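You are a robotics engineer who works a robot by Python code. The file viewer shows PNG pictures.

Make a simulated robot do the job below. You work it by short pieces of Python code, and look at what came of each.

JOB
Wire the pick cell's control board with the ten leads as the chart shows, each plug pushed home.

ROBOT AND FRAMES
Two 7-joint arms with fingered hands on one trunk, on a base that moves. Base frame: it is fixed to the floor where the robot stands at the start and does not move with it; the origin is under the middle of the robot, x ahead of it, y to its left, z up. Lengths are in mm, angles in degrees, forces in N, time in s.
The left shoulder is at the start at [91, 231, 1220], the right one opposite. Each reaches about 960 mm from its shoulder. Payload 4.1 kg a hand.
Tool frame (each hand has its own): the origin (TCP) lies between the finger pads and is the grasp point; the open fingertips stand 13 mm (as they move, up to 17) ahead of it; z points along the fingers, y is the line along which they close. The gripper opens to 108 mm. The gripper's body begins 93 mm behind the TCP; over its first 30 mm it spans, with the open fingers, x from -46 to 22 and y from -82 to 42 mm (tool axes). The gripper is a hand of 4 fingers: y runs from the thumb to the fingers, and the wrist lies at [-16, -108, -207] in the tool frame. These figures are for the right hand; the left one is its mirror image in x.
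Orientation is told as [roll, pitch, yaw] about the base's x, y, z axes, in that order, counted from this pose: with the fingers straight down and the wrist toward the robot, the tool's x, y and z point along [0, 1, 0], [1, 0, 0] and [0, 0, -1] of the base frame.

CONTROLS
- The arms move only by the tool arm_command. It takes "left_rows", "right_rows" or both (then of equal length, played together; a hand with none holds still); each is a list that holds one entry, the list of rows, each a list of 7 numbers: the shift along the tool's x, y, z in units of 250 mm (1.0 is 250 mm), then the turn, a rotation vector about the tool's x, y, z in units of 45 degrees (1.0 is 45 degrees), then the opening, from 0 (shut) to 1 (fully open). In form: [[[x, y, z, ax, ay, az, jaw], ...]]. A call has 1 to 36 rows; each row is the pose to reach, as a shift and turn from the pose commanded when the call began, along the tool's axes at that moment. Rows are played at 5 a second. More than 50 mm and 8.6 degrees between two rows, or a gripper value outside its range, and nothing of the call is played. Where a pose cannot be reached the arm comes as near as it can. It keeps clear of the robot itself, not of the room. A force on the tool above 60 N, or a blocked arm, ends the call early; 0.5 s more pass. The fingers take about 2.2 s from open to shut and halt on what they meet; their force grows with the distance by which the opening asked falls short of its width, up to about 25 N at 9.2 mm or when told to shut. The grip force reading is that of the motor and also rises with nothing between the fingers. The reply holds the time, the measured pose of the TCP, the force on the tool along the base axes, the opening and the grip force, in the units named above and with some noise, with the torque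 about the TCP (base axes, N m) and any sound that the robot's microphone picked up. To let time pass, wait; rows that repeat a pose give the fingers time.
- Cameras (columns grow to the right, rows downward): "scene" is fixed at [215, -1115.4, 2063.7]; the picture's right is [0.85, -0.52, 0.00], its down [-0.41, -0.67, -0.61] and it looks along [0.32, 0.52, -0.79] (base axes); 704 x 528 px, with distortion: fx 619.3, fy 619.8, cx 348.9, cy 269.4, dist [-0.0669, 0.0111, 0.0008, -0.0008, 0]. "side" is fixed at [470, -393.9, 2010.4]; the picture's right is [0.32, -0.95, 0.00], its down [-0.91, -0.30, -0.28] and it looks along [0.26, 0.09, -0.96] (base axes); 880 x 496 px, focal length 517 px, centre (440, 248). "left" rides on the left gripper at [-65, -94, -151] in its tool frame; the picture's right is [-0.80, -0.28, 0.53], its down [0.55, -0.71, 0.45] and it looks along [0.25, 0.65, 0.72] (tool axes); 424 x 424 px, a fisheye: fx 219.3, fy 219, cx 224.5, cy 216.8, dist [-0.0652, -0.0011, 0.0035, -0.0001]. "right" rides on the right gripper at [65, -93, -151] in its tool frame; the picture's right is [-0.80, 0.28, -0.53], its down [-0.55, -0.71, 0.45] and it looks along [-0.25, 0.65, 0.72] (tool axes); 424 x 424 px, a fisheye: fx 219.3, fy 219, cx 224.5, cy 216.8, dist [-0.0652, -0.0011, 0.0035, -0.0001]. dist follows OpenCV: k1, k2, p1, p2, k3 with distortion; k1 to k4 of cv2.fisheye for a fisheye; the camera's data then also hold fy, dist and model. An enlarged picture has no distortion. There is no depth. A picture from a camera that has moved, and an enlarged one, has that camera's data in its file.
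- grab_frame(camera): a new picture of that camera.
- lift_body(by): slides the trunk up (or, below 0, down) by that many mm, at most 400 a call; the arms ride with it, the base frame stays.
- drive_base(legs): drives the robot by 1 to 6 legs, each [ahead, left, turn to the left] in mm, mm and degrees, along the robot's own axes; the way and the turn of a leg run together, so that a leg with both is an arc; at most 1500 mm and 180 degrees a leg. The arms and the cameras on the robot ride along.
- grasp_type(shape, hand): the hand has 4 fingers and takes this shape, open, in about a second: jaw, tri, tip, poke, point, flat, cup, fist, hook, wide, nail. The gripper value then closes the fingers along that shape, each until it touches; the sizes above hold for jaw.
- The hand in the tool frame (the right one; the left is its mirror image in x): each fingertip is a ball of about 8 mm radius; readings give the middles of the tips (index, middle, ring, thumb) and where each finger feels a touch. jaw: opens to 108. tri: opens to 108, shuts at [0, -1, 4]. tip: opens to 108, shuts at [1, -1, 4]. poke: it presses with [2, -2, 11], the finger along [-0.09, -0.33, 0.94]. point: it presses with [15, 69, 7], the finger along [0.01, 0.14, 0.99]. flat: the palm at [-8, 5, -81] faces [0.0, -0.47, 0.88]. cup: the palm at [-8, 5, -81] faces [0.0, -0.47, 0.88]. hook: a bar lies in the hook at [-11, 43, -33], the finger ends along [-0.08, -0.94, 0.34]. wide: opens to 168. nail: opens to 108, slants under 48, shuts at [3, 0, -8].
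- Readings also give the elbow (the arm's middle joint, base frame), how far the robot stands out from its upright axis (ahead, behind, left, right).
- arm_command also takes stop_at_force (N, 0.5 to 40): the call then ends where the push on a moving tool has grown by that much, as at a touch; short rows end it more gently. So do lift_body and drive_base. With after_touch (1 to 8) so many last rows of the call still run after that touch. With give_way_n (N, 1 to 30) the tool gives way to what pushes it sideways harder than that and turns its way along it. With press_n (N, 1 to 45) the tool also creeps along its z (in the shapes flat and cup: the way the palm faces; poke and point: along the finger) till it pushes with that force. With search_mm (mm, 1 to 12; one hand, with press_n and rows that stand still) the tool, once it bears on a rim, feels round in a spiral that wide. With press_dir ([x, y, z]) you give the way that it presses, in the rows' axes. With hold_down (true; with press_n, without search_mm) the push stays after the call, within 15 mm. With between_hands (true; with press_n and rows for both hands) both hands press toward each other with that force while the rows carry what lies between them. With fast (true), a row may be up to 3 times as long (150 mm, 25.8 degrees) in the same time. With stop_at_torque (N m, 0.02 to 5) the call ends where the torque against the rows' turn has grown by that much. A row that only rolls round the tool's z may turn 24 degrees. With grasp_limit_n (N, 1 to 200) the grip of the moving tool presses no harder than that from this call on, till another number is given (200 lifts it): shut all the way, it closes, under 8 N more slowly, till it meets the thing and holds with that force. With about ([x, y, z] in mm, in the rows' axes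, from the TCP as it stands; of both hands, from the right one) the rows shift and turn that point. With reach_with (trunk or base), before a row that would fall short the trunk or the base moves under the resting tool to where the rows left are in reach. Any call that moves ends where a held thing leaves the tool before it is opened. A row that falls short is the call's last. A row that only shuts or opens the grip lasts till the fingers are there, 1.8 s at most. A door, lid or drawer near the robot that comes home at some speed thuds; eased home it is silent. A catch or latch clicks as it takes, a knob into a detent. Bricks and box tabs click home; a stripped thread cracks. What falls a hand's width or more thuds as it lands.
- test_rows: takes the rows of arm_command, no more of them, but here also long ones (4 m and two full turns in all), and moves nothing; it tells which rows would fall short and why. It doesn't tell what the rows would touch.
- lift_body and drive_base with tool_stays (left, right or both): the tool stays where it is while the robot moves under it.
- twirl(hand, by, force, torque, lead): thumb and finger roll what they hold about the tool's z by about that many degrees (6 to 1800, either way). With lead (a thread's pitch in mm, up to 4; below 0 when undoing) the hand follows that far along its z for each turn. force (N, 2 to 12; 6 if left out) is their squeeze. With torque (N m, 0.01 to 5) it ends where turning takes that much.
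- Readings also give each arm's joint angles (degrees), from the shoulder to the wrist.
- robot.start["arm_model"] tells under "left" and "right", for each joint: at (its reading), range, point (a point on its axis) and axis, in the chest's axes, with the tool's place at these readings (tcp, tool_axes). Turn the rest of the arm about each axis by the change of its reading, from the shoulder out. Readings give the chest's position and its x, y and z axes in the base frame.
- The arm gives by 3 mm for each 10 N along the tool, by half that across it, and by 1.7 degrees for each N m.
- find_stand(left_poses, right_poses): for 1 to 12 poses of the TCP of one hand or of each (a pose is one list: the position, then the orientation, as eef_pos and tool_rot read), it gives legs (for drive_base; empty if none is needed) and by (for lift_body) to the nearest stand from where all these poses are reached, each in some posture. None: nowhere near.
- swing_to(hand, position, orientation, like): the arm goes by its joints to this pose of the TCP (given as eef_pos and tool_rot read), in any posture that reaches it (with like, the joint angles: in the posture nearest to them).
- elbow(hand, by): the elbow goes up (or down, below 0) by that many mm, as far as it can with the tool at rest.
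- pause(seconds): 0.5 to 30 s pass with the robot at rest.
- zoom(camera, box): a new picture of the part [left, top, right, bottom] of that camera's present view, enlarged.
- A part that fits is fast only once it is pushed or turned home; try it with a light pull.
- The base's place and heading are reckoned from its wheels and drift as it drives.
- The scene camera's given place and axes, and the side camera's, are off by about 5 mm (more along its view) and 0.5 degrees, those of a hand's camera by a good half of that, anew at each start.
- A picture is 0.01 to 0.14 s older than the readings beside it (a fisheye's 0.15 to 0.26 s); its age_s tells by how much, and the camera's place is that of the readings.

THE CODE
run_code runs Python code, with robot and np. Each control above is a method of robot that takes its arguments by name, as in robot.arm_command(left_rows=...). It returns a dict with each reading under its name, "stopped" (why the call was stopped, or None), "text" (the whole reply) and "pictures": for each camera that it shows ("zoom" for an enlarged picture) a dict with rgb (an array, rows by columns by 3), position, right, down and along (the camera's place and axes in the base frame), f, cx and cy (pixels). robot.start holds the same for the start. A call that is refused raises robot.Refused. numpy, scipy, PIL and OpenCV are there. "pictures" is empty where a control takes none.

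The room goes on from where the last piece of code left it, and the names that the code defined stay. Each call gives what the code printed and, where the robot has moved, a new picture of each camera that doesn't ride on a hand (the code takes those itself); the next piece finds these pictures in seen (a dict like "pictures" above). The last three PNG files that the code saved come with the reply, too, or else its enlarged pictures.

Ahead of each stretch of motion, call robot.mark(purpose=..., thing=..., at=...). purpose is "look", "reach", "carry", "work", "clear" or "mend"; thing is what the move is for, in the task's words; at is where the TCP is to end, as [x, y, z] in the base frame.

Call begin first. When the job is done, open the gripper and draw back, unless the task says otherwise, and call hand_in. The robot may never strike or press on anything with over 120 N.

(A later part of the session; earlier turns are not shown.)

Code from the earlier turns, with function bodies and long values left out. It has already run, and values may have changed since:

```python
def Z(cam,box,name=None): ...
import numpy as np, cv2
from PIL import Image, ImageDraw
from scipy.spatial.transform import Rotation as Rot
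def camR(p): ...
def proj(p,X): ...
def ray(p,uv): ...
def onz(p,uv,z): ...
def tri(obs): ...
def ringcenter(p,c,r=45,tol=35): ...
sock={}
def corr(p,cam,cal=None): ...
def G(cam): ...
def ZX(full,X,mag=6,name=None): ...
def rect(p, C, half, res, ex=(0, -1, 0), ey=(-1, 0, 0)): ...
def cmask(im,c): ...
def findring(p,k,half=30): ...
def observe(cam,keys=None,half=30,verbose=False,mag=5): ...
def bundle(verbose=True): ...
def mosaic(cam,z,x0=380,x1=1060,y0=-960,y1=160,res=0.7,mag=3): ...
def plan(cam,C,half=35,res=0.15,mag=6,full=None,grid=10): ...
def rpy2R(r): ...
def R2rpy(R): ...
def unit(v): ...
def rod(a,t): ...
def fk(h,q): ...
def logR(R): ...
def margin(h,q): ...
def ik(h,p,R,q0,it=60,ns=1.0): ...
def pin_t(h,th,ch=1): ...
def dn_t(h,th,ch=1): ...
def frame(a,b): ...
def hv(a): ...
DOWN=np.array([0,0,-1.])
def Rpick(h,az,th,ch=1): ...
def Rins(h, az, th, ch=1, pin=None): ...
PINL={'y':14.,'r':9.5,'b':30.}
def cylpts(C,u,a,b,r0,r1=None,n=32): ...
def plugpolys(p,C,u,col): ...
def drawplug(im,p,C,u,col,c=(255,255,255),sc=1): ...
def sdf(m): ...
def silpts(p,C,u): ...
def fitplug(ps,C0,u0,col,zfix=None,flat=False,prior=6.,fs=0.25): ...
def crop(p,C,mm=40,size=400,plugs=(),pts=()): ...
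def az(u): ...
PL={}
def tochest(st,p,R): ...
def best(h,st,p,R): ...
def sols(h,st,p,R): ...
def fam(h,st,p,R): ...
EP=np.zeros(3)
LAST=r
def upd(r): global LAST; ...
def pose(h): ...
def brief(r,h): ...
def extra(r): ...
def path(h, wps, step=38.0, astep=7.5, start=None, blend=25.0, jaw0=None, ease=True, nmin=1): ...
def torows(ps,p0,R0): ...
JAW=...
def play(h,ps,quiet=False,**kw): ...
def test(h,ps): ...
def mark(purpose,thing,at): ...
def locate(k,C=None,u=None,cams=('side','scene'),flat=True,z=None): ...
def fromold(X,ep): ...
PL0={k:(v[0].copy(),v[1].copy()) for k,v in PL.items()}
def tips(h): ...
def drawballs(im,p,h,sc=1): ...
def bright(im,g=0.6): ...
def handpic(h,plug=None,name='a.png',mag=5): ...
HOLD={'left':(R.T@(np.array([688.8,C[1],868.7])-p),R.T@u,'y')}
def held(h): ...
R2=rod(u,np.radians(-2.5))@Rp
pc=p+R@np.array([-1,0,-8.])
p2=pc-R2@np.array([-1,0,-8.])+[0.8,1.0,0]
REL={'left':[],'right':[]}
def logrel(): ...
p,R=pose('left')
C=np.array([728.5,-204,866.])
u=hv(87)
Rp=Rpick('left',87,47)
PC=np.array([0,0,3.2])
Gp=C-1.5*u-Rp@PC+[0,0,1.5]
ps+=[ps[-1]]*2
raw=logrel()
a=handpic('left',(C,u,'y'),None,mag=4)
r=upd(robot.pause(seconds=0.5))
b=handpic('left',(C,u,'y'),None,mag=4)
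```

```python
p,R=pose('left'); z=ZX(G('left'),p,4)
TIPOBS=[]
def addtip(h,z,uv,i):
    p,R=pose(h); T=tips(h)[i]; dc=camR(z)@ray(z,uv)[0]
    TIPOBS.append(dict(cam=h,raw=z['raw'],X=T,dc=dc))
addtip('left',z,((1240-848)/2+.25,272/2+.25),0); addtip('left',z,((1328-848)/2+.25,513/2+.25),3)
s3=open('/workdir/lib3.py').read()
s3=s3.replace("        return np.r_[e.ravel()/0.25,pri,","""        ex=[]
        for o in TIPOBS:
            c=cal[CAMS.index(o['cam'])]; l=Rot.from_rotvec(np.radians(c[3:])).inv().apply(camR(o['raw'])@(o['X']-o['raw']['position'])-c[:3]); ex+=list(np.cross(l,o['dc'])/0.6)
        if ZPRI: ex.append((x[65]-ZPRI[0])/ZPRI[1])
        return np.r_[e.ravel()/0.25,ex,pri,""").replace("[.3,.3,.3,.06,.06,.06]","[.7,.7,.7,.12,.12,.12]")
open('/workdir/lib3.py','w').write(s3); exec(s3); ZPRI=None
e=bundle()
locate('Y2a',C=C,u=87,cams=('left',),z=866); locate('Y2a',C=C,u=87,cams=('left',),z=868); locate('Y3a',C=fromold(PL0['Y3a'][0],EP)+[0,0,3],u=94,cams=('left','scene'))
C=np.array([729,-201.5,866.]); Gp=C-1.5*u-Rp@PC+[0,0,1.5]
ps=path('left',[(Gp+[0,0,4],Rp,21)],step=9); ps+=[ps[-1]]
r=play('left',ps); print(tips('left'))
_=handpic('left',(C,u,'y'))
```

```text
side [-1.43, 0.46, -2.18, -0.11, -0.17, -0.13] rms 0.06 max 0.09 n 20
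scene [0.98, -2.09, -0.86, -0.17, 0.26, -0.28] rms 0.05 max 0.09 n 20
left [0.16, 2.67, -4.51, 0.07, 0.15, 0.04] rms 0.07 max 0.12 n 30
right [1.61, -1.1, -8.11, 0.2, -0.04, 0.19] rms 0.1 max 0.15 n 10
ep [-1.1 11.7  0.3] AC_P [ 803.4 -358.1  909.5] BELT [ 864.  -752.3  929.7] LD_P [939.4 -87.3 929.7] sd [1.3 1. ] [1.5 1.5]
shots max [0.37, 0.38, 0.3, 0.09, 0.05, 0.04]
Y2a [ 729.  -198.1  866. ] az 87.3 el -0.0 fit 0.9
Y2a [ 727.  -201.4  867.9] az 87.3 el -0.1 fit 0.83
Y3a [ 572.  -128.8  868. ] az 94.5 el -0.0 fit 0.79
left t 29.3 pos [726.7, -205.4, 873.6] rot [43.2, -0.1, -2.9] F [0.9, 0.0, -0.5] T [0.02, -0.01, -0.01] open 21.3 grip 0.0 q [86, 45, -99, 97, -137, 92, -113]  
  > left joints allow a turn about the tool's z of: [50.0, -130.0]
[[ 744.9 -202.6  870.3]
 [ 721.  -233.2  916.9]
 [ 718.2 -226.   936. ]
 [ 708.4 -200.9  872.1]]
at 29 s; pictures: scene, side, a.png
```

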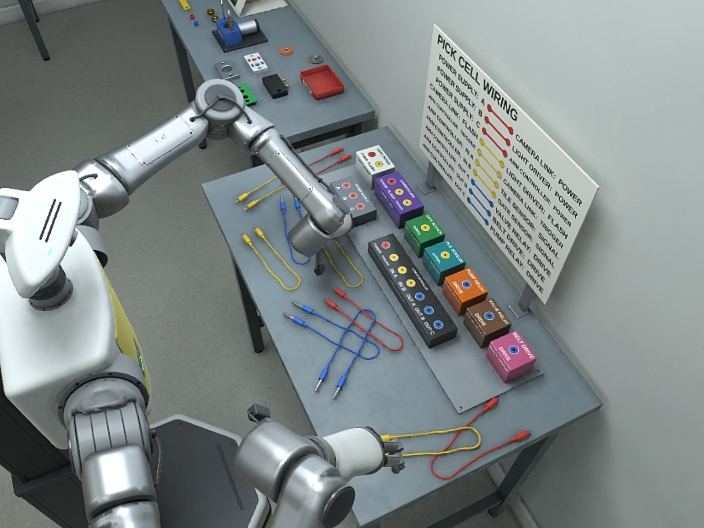

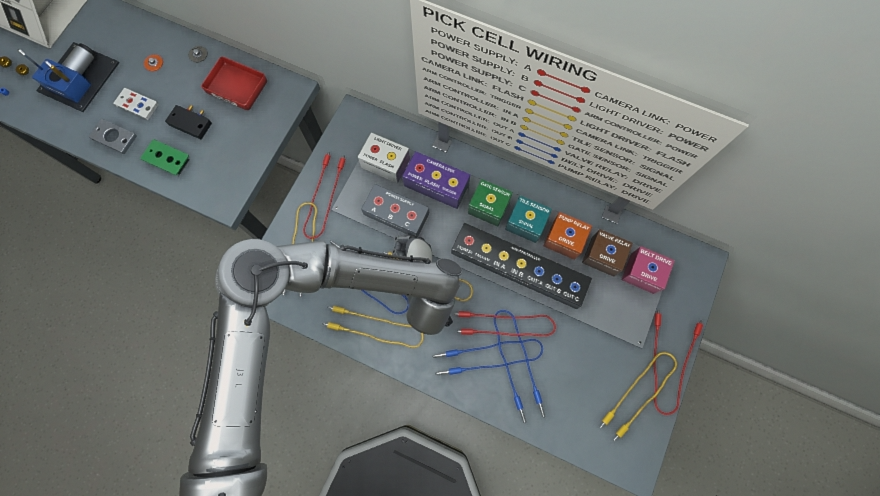

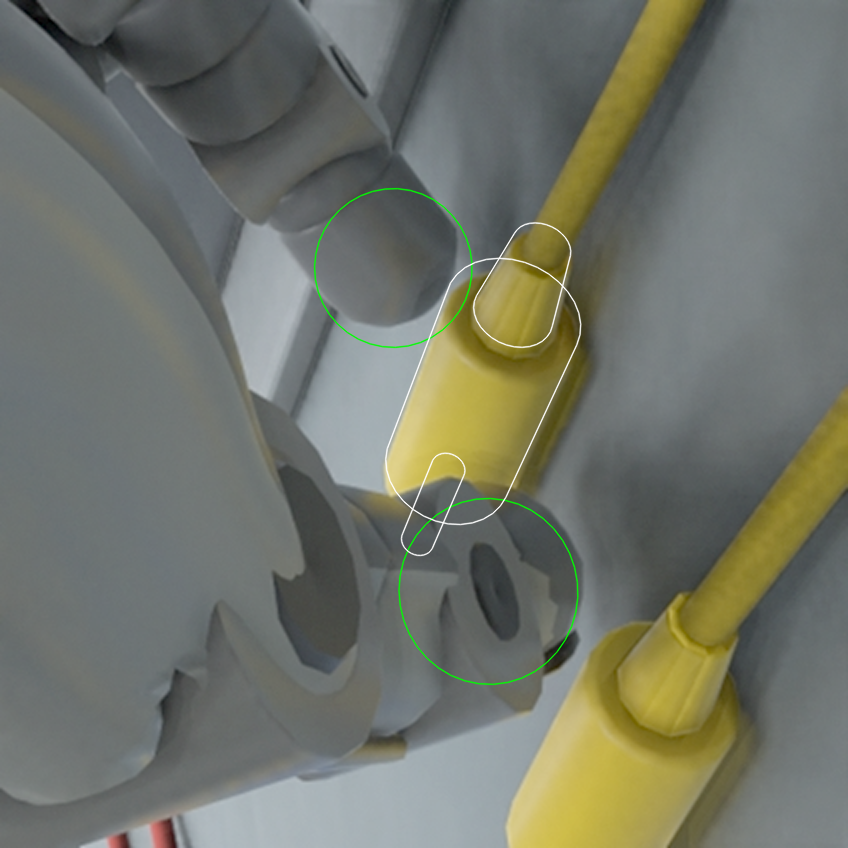

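```python
locate('Y2a',C=C,u=87,cams=('left',),z=866); locate('Y2a',C=C,u=87,cams=('left',),z=868)
p,R=pose('left'); R2=rod(u,np.radians(-2.5))@Rp; p2=p+[1.5,1.0,0]
r=play('left',[(p2,R2,21)]*8,press_n=3,press_dir=[float(a) for a in R.T@DOWN])
print(r['left_fingertips'],tips('left'))
locate('Y2a',C=C,u=87,cams=('left',),z=866); locate('Y2a',C=C,u=87,cams=('left',),z=868)
_=handpic('left',(C,u,'y'))
```

```text
Y2a [ 728.3 -200.1  865.9] az 87.4 el -0.1 fit 0.52
Y2a [ 725.4 -204.5  867.9] az 87.7 el -0.1 fit 0.55
left t 31.3 pos [729.3, -204.1, 873.0] rot [42.9, -2.3, -2.8] F [-0.4, 0.6, 2.1] T [0.02, 0.07, -0.03] open 20.8 grip 0.0 q [85, 45, -99, 98, -139, 92, -110]  
  > left_mean force: [-0.28, 0.21, 3.03]
  > left_touch: [-, -, -, [-3.3, -22.1, 12.9]]
  > right_mean force: [0.01, -0.02, -0.14]
  > left joints allow a turn about the tool's z of: [50.0, -290.0]
[[0.4, 18.0, 5.0], [9.2, -4.2, -50.8], [27.4, -7.3, -59.9], [1.6, -18.5, 3.5]] [[ 747.6 -201.3  870.3]
 [ 722.  -231.6  916.3]
 [ 718.5 -224.3  935.2]
 [ 711.1 -199.6  870.8]]
Y2a [ 730.9 -196.6  866. ] az 86.7 el 0.0 fit 0.64
Y2a [ 727.9 -200.6  867.9] az 86.5 el -0.2 fit 0.64
at 31 s; pictures: scene, side, a.png
```

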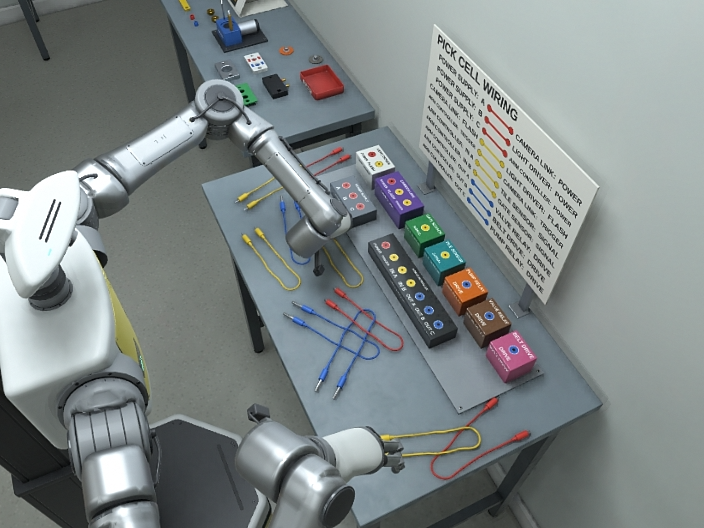

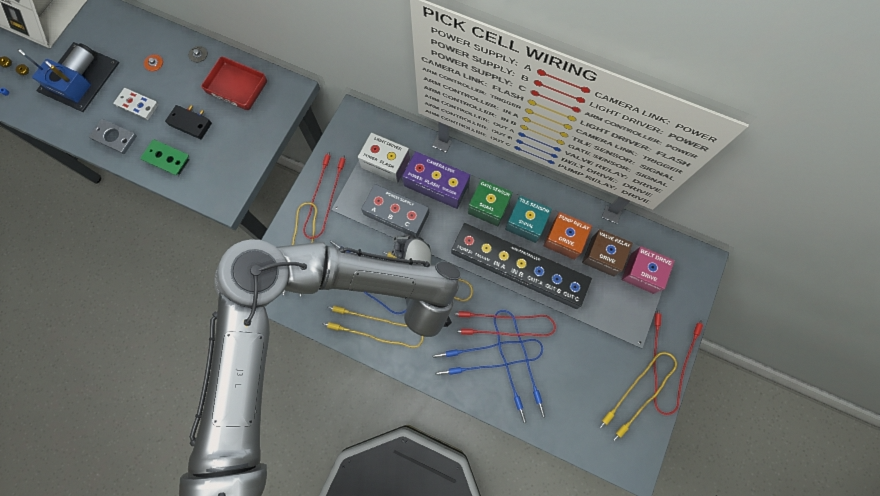

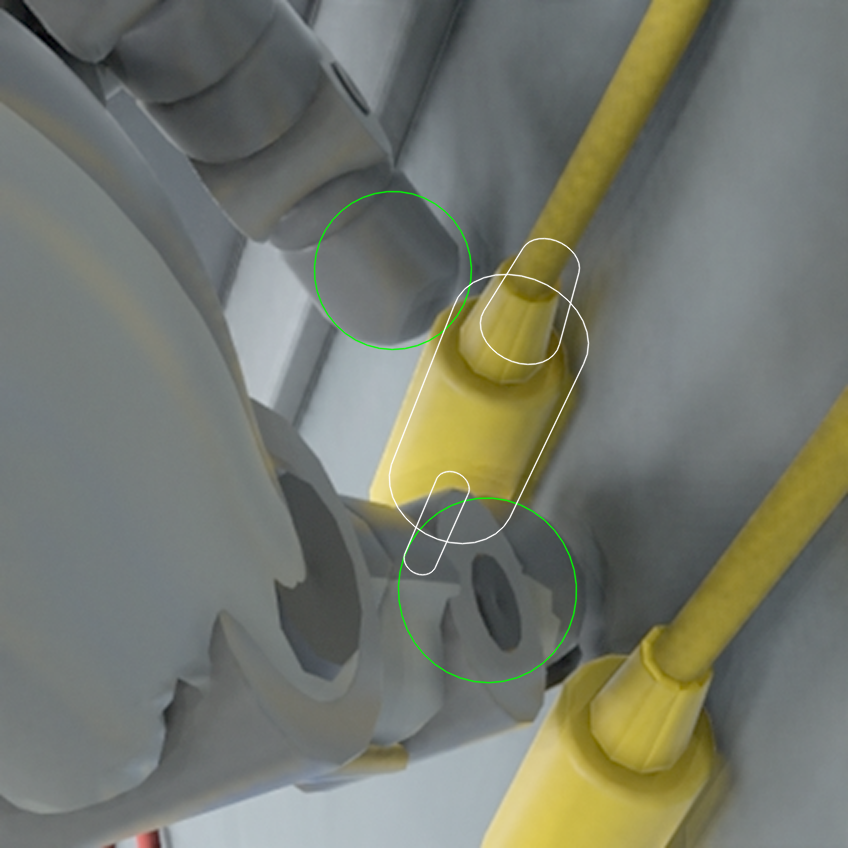

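```python
ZT=860.4; ZP=ZT+6.5
p,R=pose('left'); R2=rod(u,np.radians(-1.5))@Rpick('left',87,37); pc=p+R@np.array([0.8,0,4.]); p2=pc-R2@np.array([0.8,0,4.])+[0,0.5,0]
ps=path('left',[(p2,R2,21)],astep=4,ease=False)
r=play('left',ps+[ps[-1]]*4,press_n=3,press_dir=[float(a) for a in R.T@DOWN]); print(tips('left'))
p,R=pose('left')
r=play('left',[(p,R,0)]*3,press_n=3,press_dir=[float(a) for a in R.T@DOWN],grasp_limit_n=6)
print(r['left_fingertips'],tips('left')); print(r.get('left_touch'))
_=handpic('left',(np.array([729,-199.5,ZP]),u,'y'))
```

```text
left t 33.1 pos [729.5, -204.1, 870.1] rot [53.2, -1.8, -3.1] F [-0.1, 0.4, 4.6] T [0.06, 0.05, -0.02] open 20.8 grip 0.1 q [86, 39, -103, 94, -140, 98, -114]  
  > left_mean force: [0.39, 0.13, 2.26]
  > left_touch: [-, -, -, [-3.0, -21.9, 12.6]]
  > right_mean force: [0.15, -0.03, -0.11]
  > left joints allow a turn about the tool's z of: [50.0, -100.0]
[[ 747.8 -200.8  868. ]
 [ 722.2 -238.9  907.7]
 [ 718.7 -235.1  927.7]
 [ 711.3 -199.3  868.7]]
left t 34.6 pos [729.5, -204.5, 870.9] rot [53.2, -1.8, -3.1] F [-1.0, 1.5, 3.3] T [0.01, -0.04, 0.03] open 5.7 grip 6.1 q [86, 39, -103, 94, -140, 98, -114]  
  > left_mean force: [0.18, -0.05, 3.3]
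  > left_touch: [[-3.4, 5.8, 8.8], -, -, [-0.7, -9.3, 3.9]]
  > right_mean force: [-0.06, 0.01, 0.09]
  > left joints allow a turn about the tool's z of: [50.0, -100.0]
[[-1.8, 9.1, 5.5], [9.0, -3.5, -57.3], [26.1, -7.4, -65.6], [0.6, -15.2, 3.4]] [[ 738.9 -201.7  866.5]
 [ 722.5 -244.7  912.3]
 [ 718.2 -240.8  930.8]
 [ 714.5 -200.6  868.9]]
[[-3.4, 5.8, 8.8], None, None, [-0.7, -9.3, 3.9]]
at 35 s; pictures: scene, side, a.png
```

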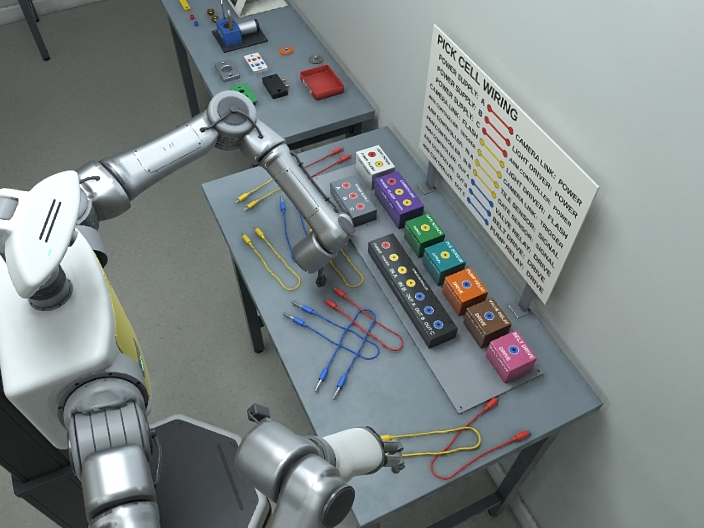

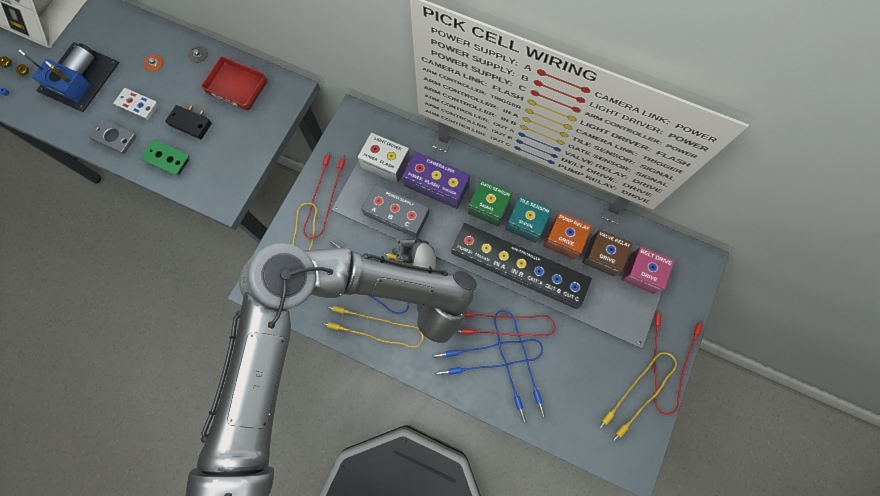

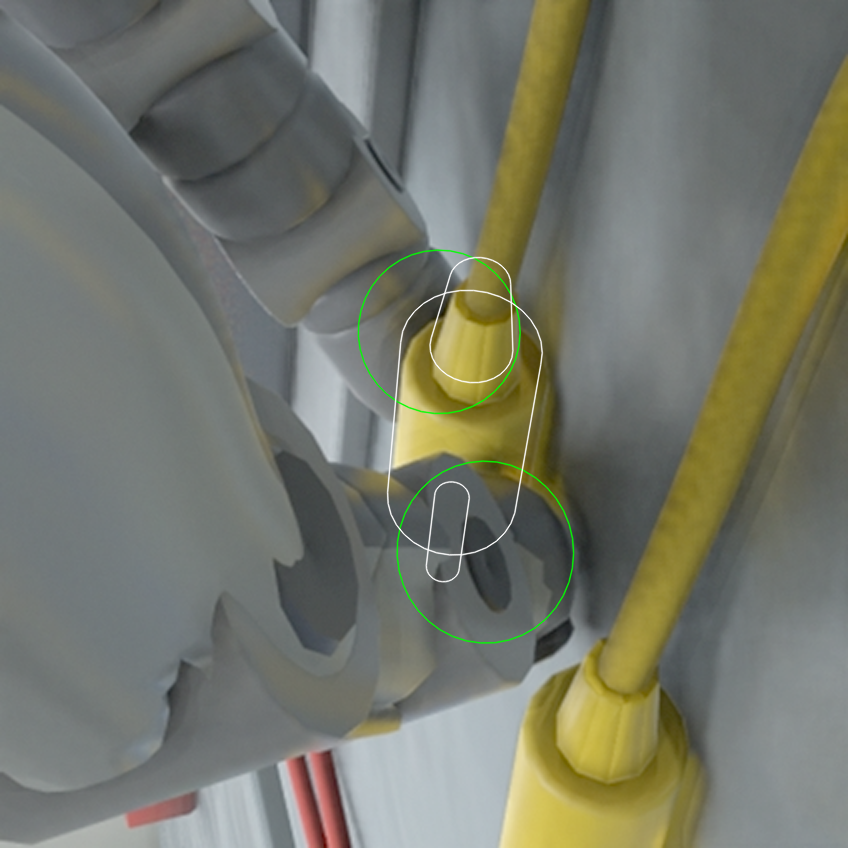

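```python
p,R=pose('left')
mark('carry','yellow lead plug to ARM CONTROLLER: TRIGGER',sock['AC_T']+[0,0,50])
r=play('left',[(p+[0,0,d],R,0) for d in(2,6,12,19,25,28,28)])
print(r['left_fingertips'])
HOLD['left']=(np.array([-0.5,-1,5.]),pin_t('left',37),'y')
_=handpic('left',held('left'))
ims=[]
for c in('right','scene','side'):
    z=ZX(G(c),held('left')[0],6); ims.append(crop(z,held('left')[0],60,500,[held('left')]))
Image.fromarray(np.hstack(ims)).save('b.png')
```

```text
left t 36.1 pos [730.3, -204.6, 899.1] rot [53.1, -1.8, -3.1] F [-0.3, 0.1, -0.4] T [-0.01, 0.0, -0.03] open 5.3 grip 3.2 q [89, 41, -102, 96, -138, 99, -115]  
  > left_touch: [[-1.8, 4.2, 6.0], -, -, [-1.1, -8.5, 4.5]]
  > left joints allow a turn about the tool's z of: [50.0, -100.0]
[[-2.8, 10.2, 5.1], [8.8, -4.8, -58.7], [26.8, -6.4, -67.7], [0.6, -15.2, 3.4]]
at 36 s; pictures: scene, side, a.png, b.png
```

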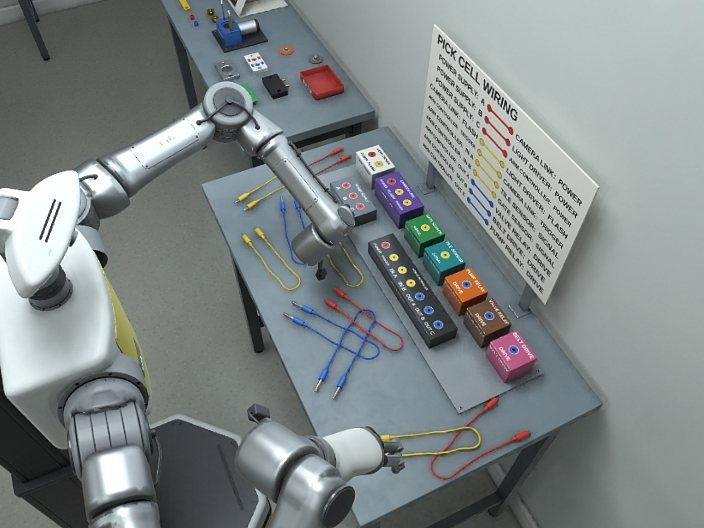

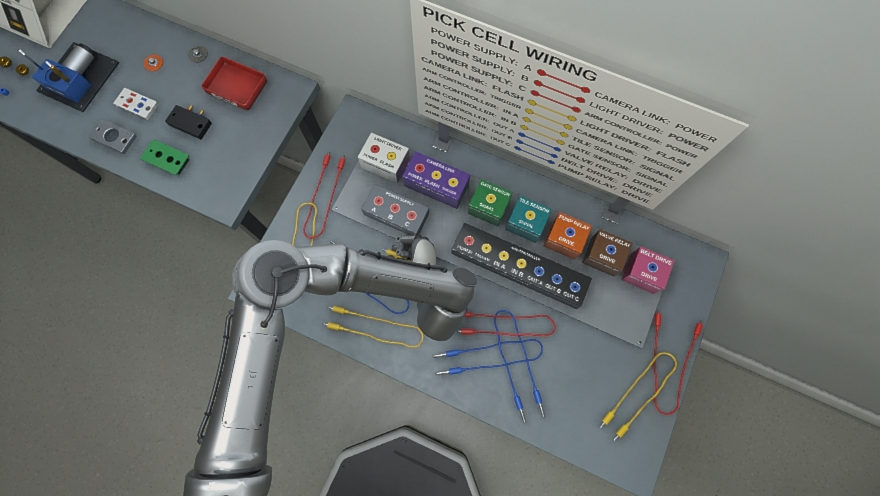

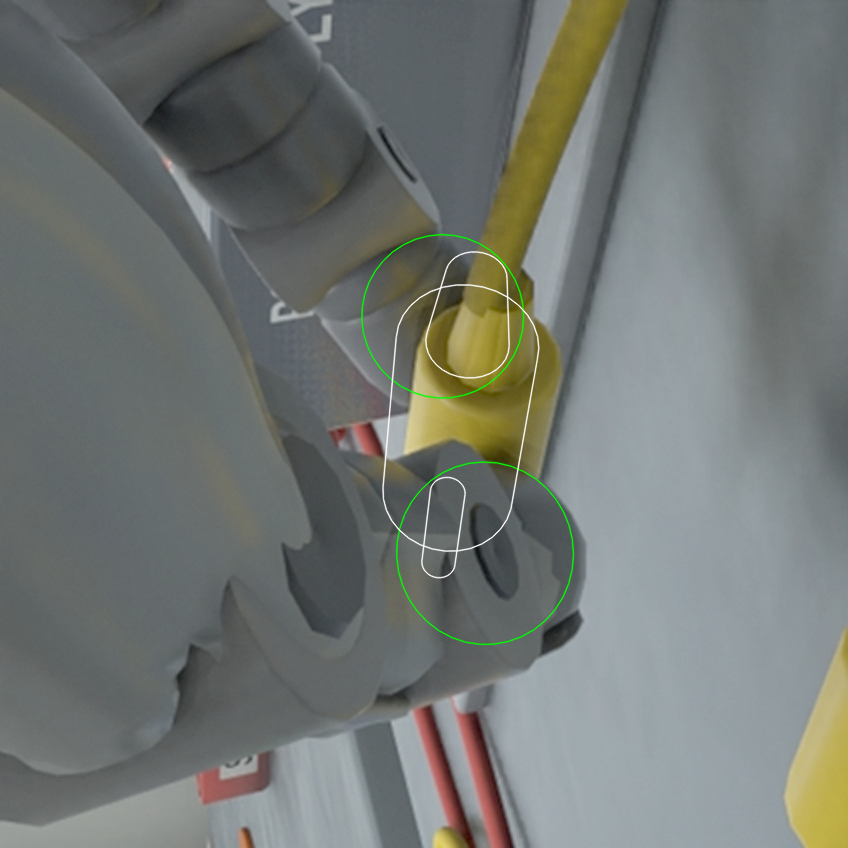

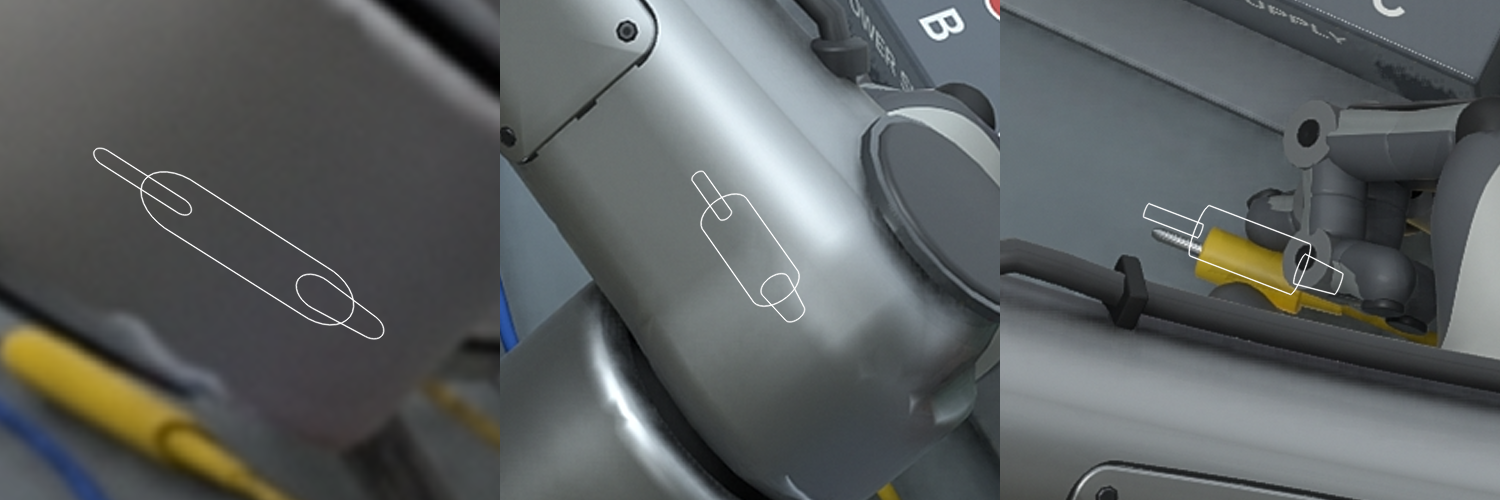

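```python
p,R=pose('left')
r=play('left',[(p+[0,0,d],R,0) for d in(1,3,6,9,12,14,14)],grasp_limit_n=16)
print(r['left_fingertips'])
a=handpic('left',held('left'),None)
z=ZX(G('side'),held('left')[0],6); b=crop(z,held('left')[0],45,848,[held('left')])
Image.fromarray(np.hstack([a,b])).save('a.png')
```

```text
left t 38.0 pos [730.6, -204.0, 912.0] rot [53.1, -1.7, -3.1] F [0.5, -1.2, -0.3] T [-0.01, 0.05, 0.0] open 4.8 grip 7.3 q [90, 42, -102, 96, -137, 99, -116]  
  > left_touch: [[-2.6, 4.6, 4.7], -, -, [-1.0, -9.4, 3.5]]
  > left joints allow a turn about the tool's z of: [50.0, -100.0]
[[-0.8, 8.8, 5.2], [8.7, -3.5, -63.2], [27.3, -3.6, -69.9], [0.6, -15.2, 3.4]]
at 38 s; pictures: scene, side, a.png
```

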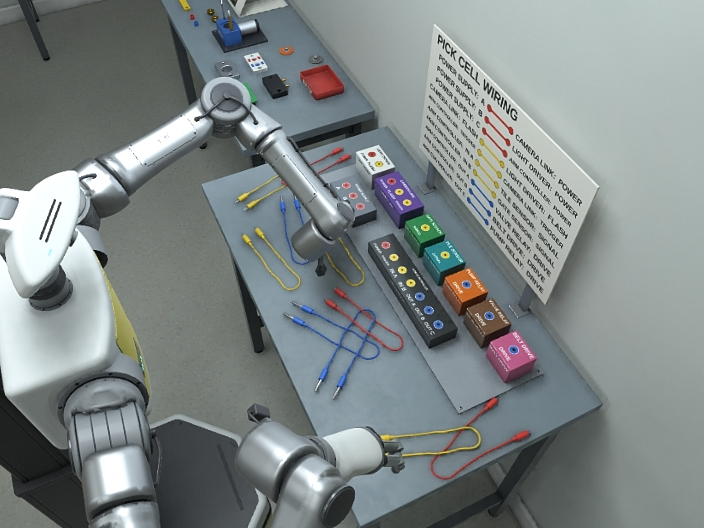

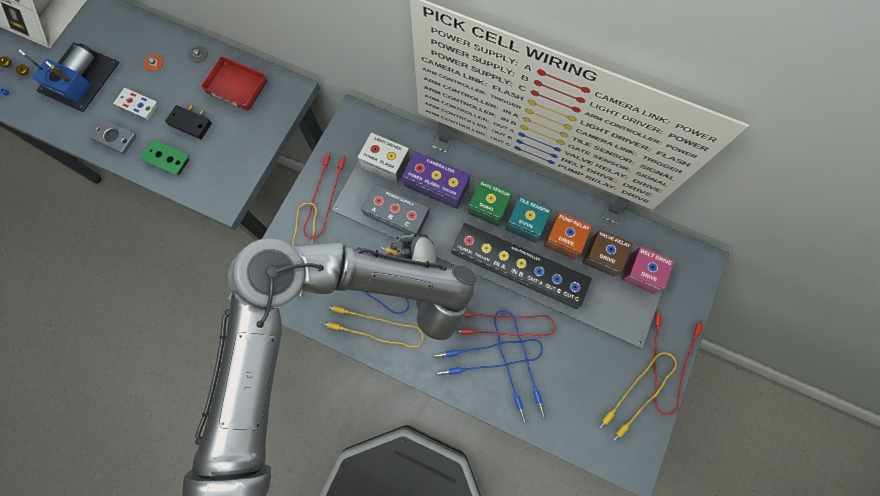

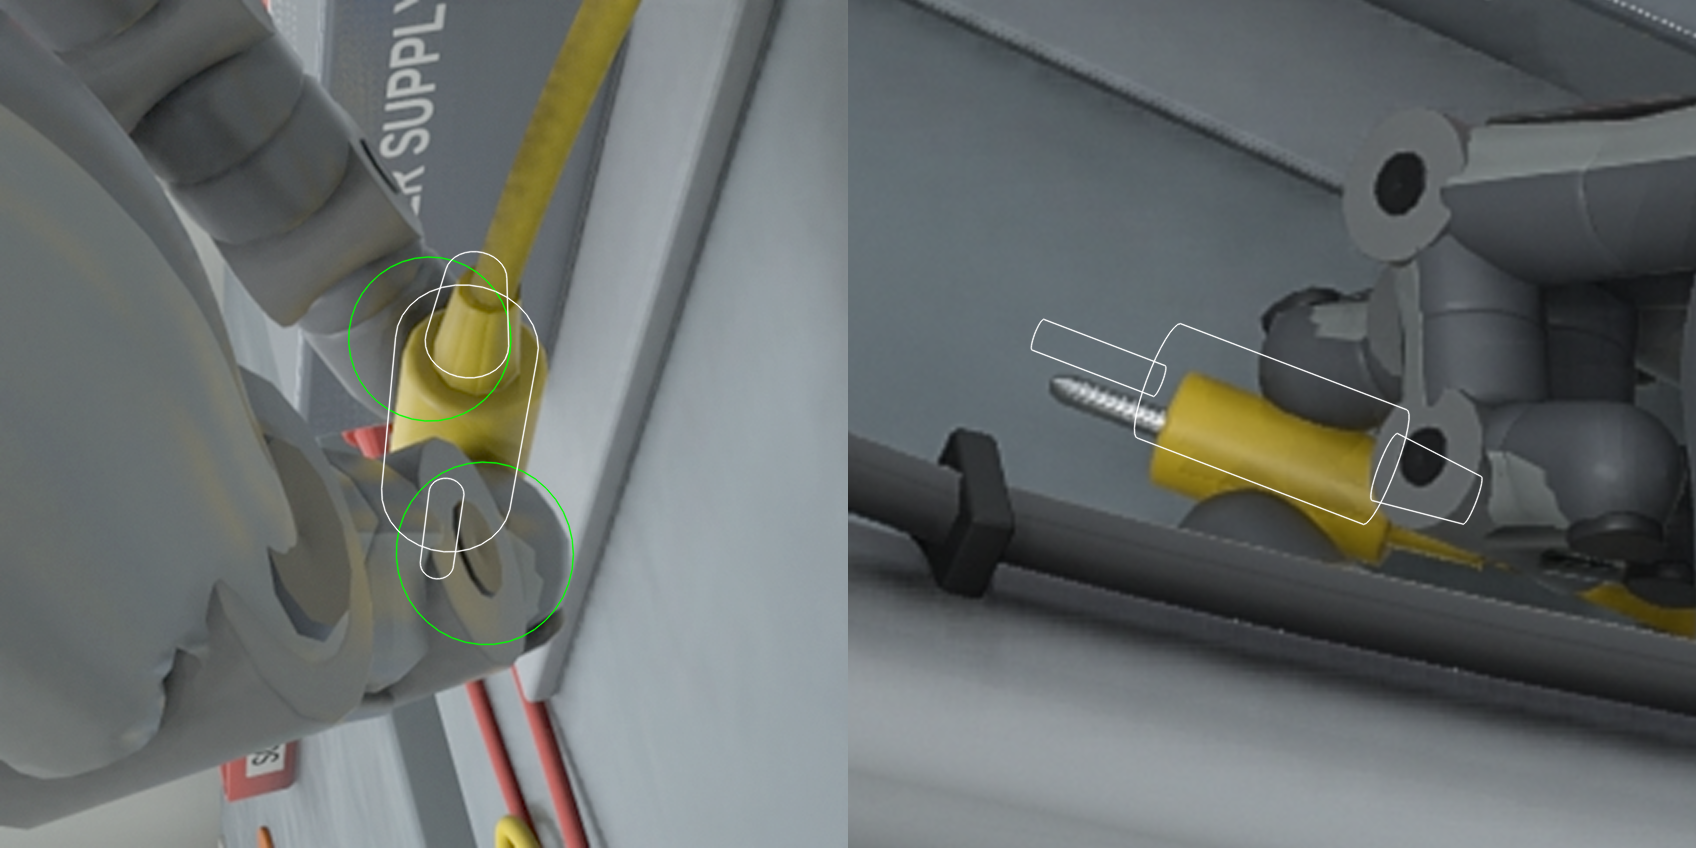

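```python
HOLD['left']=(np.array([-1.5,-2.4,4.5]),pin_t('left',37),'y')
def inspose(h,k,gap,a):
    # gap: pin tip above the socket face
    c,ut,col=HOLD[h]; R=Rins(h,a,None,pin=ut); return sock[k]+[0,0,13+PINL[col]+gap]-R@c,R
p,R=pose('left'); ph,Rh=inspose('left','AC_T',14,-15)
from scipy.spatial.transform import Slerp
def slerp(Ra,Rb,t): return Slerp([0,1],Rot.from_matrix([Ra,Rb]))([t]).as_matrix()[0]
ps=path('left',[(p+[5,-25,45],slerp(R,Rh,0.2),0),(ph+[-20,25,30],slerp(R,Rh,0.85),0),(ph,Rh,0)]); ps+=[ps[-1]]*2
test('left',ps)
r=play('left',ps)
def views(h,mm=45,size=560,name='b.png',k=None):
    ims=[]; H=held(h)
    for c in(h,'side','scene','right' if h=='left' else 'left'):
        z=ZX(G(c),H[0]+[0,0,-10],3.5 if c==h else 6); im=crop(z,H[0]+[0,0,-10],mm,size,[H],[sock[k]] if k else []); ims.append(bright(im,0.75))
    Image.fromarray(np.vstack([np.hstack(ims[:2]),np.hstack(ims[2:])])).save(name)
views('left',k='AC_T')
Image.fromarray(cv2.resize(G('left')['rgb'],None,fx=2,fy=2,interpolation=cv2.INTER_CUBIC)).save('a.png')
```

```text
test: every row is in reach
left fingertips at the last pose, as now bent (base frame): [[801.0, -388.0, 951.0], [751.0, -387.0, 999.0], [732.0, -384.0, 994.0], [793.0, -411.0, 951.0]]
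left t 42.4 pos [795.3, -397.2, 954.9] rot [-36.9, -0.1, 75.0] F [-1.2, 0.3, 0.4] T [0.03, -0.01, 0.01] open 5.1 grip 7.1 q [87, 31, -83, 83, -134, 99, -17]  
  > left_mean force: [-0.24, -0.07, -0.38]
  > left_touch: [[-2.0, 3.1, 4.9], -, -, [-1.4, -9.3, 3.9]]
  > right_mean force: [0.09, -0.39, -0.09]
  > left joints allow a turn about the tool's z of: [80.0, -250.0]
at 42 s; pictures: scene, side, b.png, a.png
```

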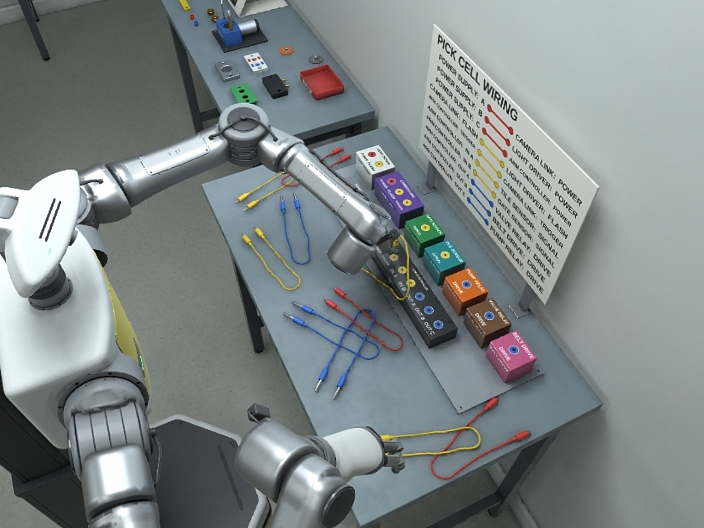

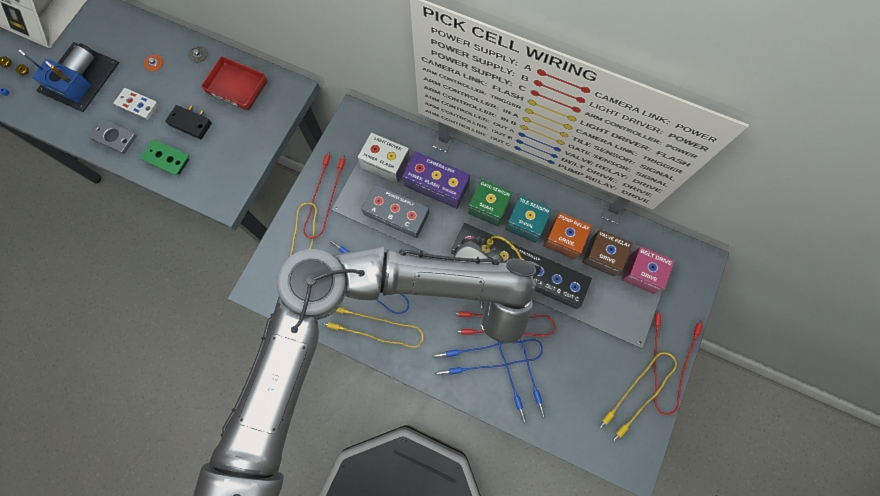

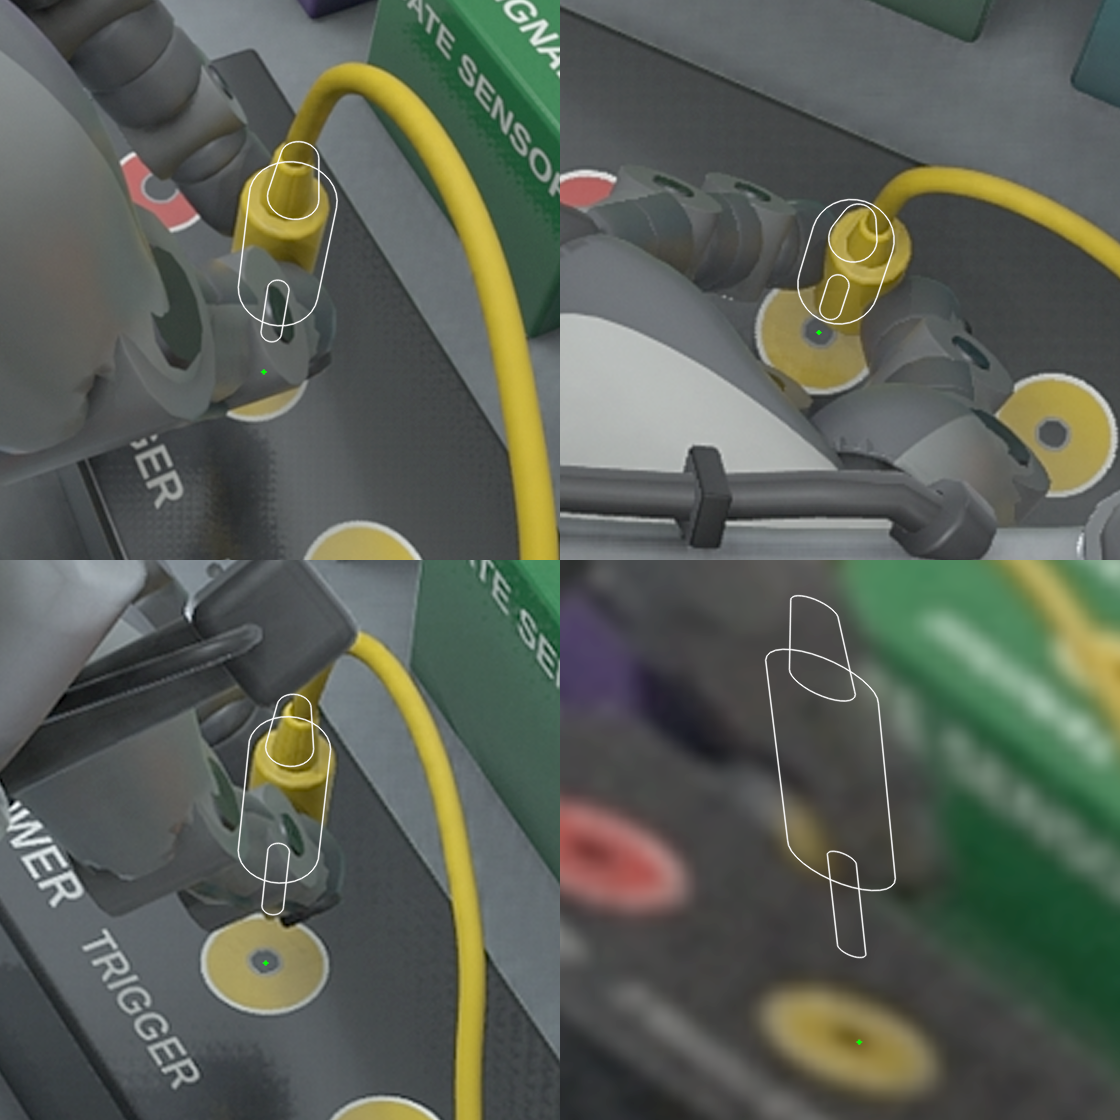

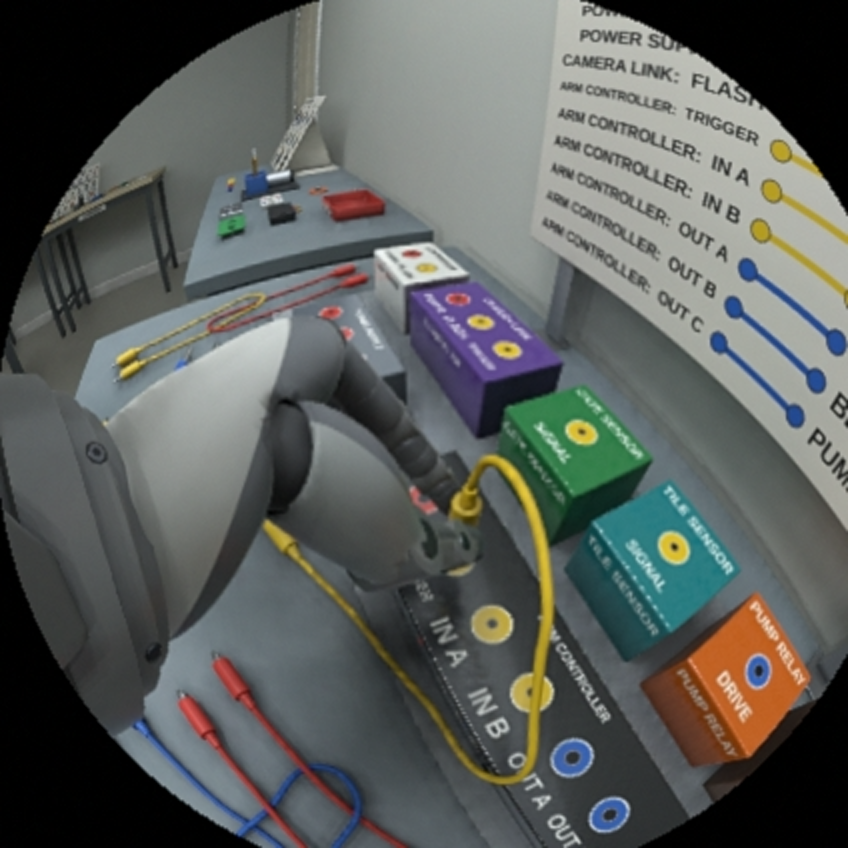

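```python
o=observe('left'); print({k:np.round(v[:2],1).tolist() for k,v in o.items()})
ZPRI=(ZP+39.9,1.0); e=bundle()
print([round(float(np.linalg.norm(sock[a]-sock[b])),2) for a,b in(('AC_P','OUT_C'),('GATE','BELT'))])
H=held('left'); zz={c:ZX(G(c),H[0],4.5 if c=='left' else 6) for c in('left','side','scene','right')}
C1,u1,q=fitplug([zz[c] for c in('left','side','scene')],H[0]+[0,0,-2],H[1],'y'); print(C1,np.round(u1,3).tolist(),q,'tip-sock',C1+27*u1-sock['AC_T'],'model',H[0]+27*H[1]-sock['AC_T'])
ims=[bright(crop(zz[c],C1,35,560,[(C1,u1,'y')],[sock['AC_T']]),0.75) for c in zz]
Image.fromarray(np.vstack([np.hstack(ims[:2]),np.hstack(ims[2:])])).save('a.png')
ims=[bright(crop(zz[c],C1,35,560),0.75) for c in zz]
Image.fromarray(np.vstack([np.hstack(ims[:2]),np.hstack(ims[2:])])).save('b.png')
print(zz['right']['f'],zz['left']['f'])
```

```text
{'LD_P': [-1.0, 4.3], 'CL_P': [-1.3, 3.4], 'CL_F': [-1.3, 3.1], 'CL_T': [-1.2, 2.9], 'GATE': [-1.4, 2.4], 'TILE': [-1.3, 2.4], 'PUMP': [-1.3, 2.7], 'PS_A': [-1.6, 3.8], 'IN_A': [-1.1, 2.3], 'OUT_A': [-1.0, 2.3]}
side [-1.33, 0.27, -1.81, -0.14, -0.19, -0.11] rms 0.06 max 0.1 n 20
scene [1.59, -1.81, -1.14, -0.19, 0.23, -0.24] rms 0.05 max 0.09 n 20
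left [0.28, 3.02, -3.37, -0.0, 0.21, 0.08] rms 0.07 max 0.14 n 40
right [0.88, -1.03, -7.8, 0.15, -0.08, 0.18] rms 0.09 max 0.14 n 10
ep [-1.  10.6  0.3] AC_P [ 803.3 -356.8  907.8] BELT [ 864.  -751.4  927.9] LD_P [939.4 -85.6 927.9] sd [0.9 0.7] [0.9 0.9]
shots max [0.9, 0.6, 0.4, 0.09, 0.09, 0.06]
[251.74, 379.23]
[ 796.2 -402.7  967.4] [0.255, 0.273, -0.928] 0.31746031746031744 tip-sock [ 4.5  3.1 34.5] model [-0.2 -2.  17.4]
260.8 894.1
at 42 s; pictures: a.png, b.png
```

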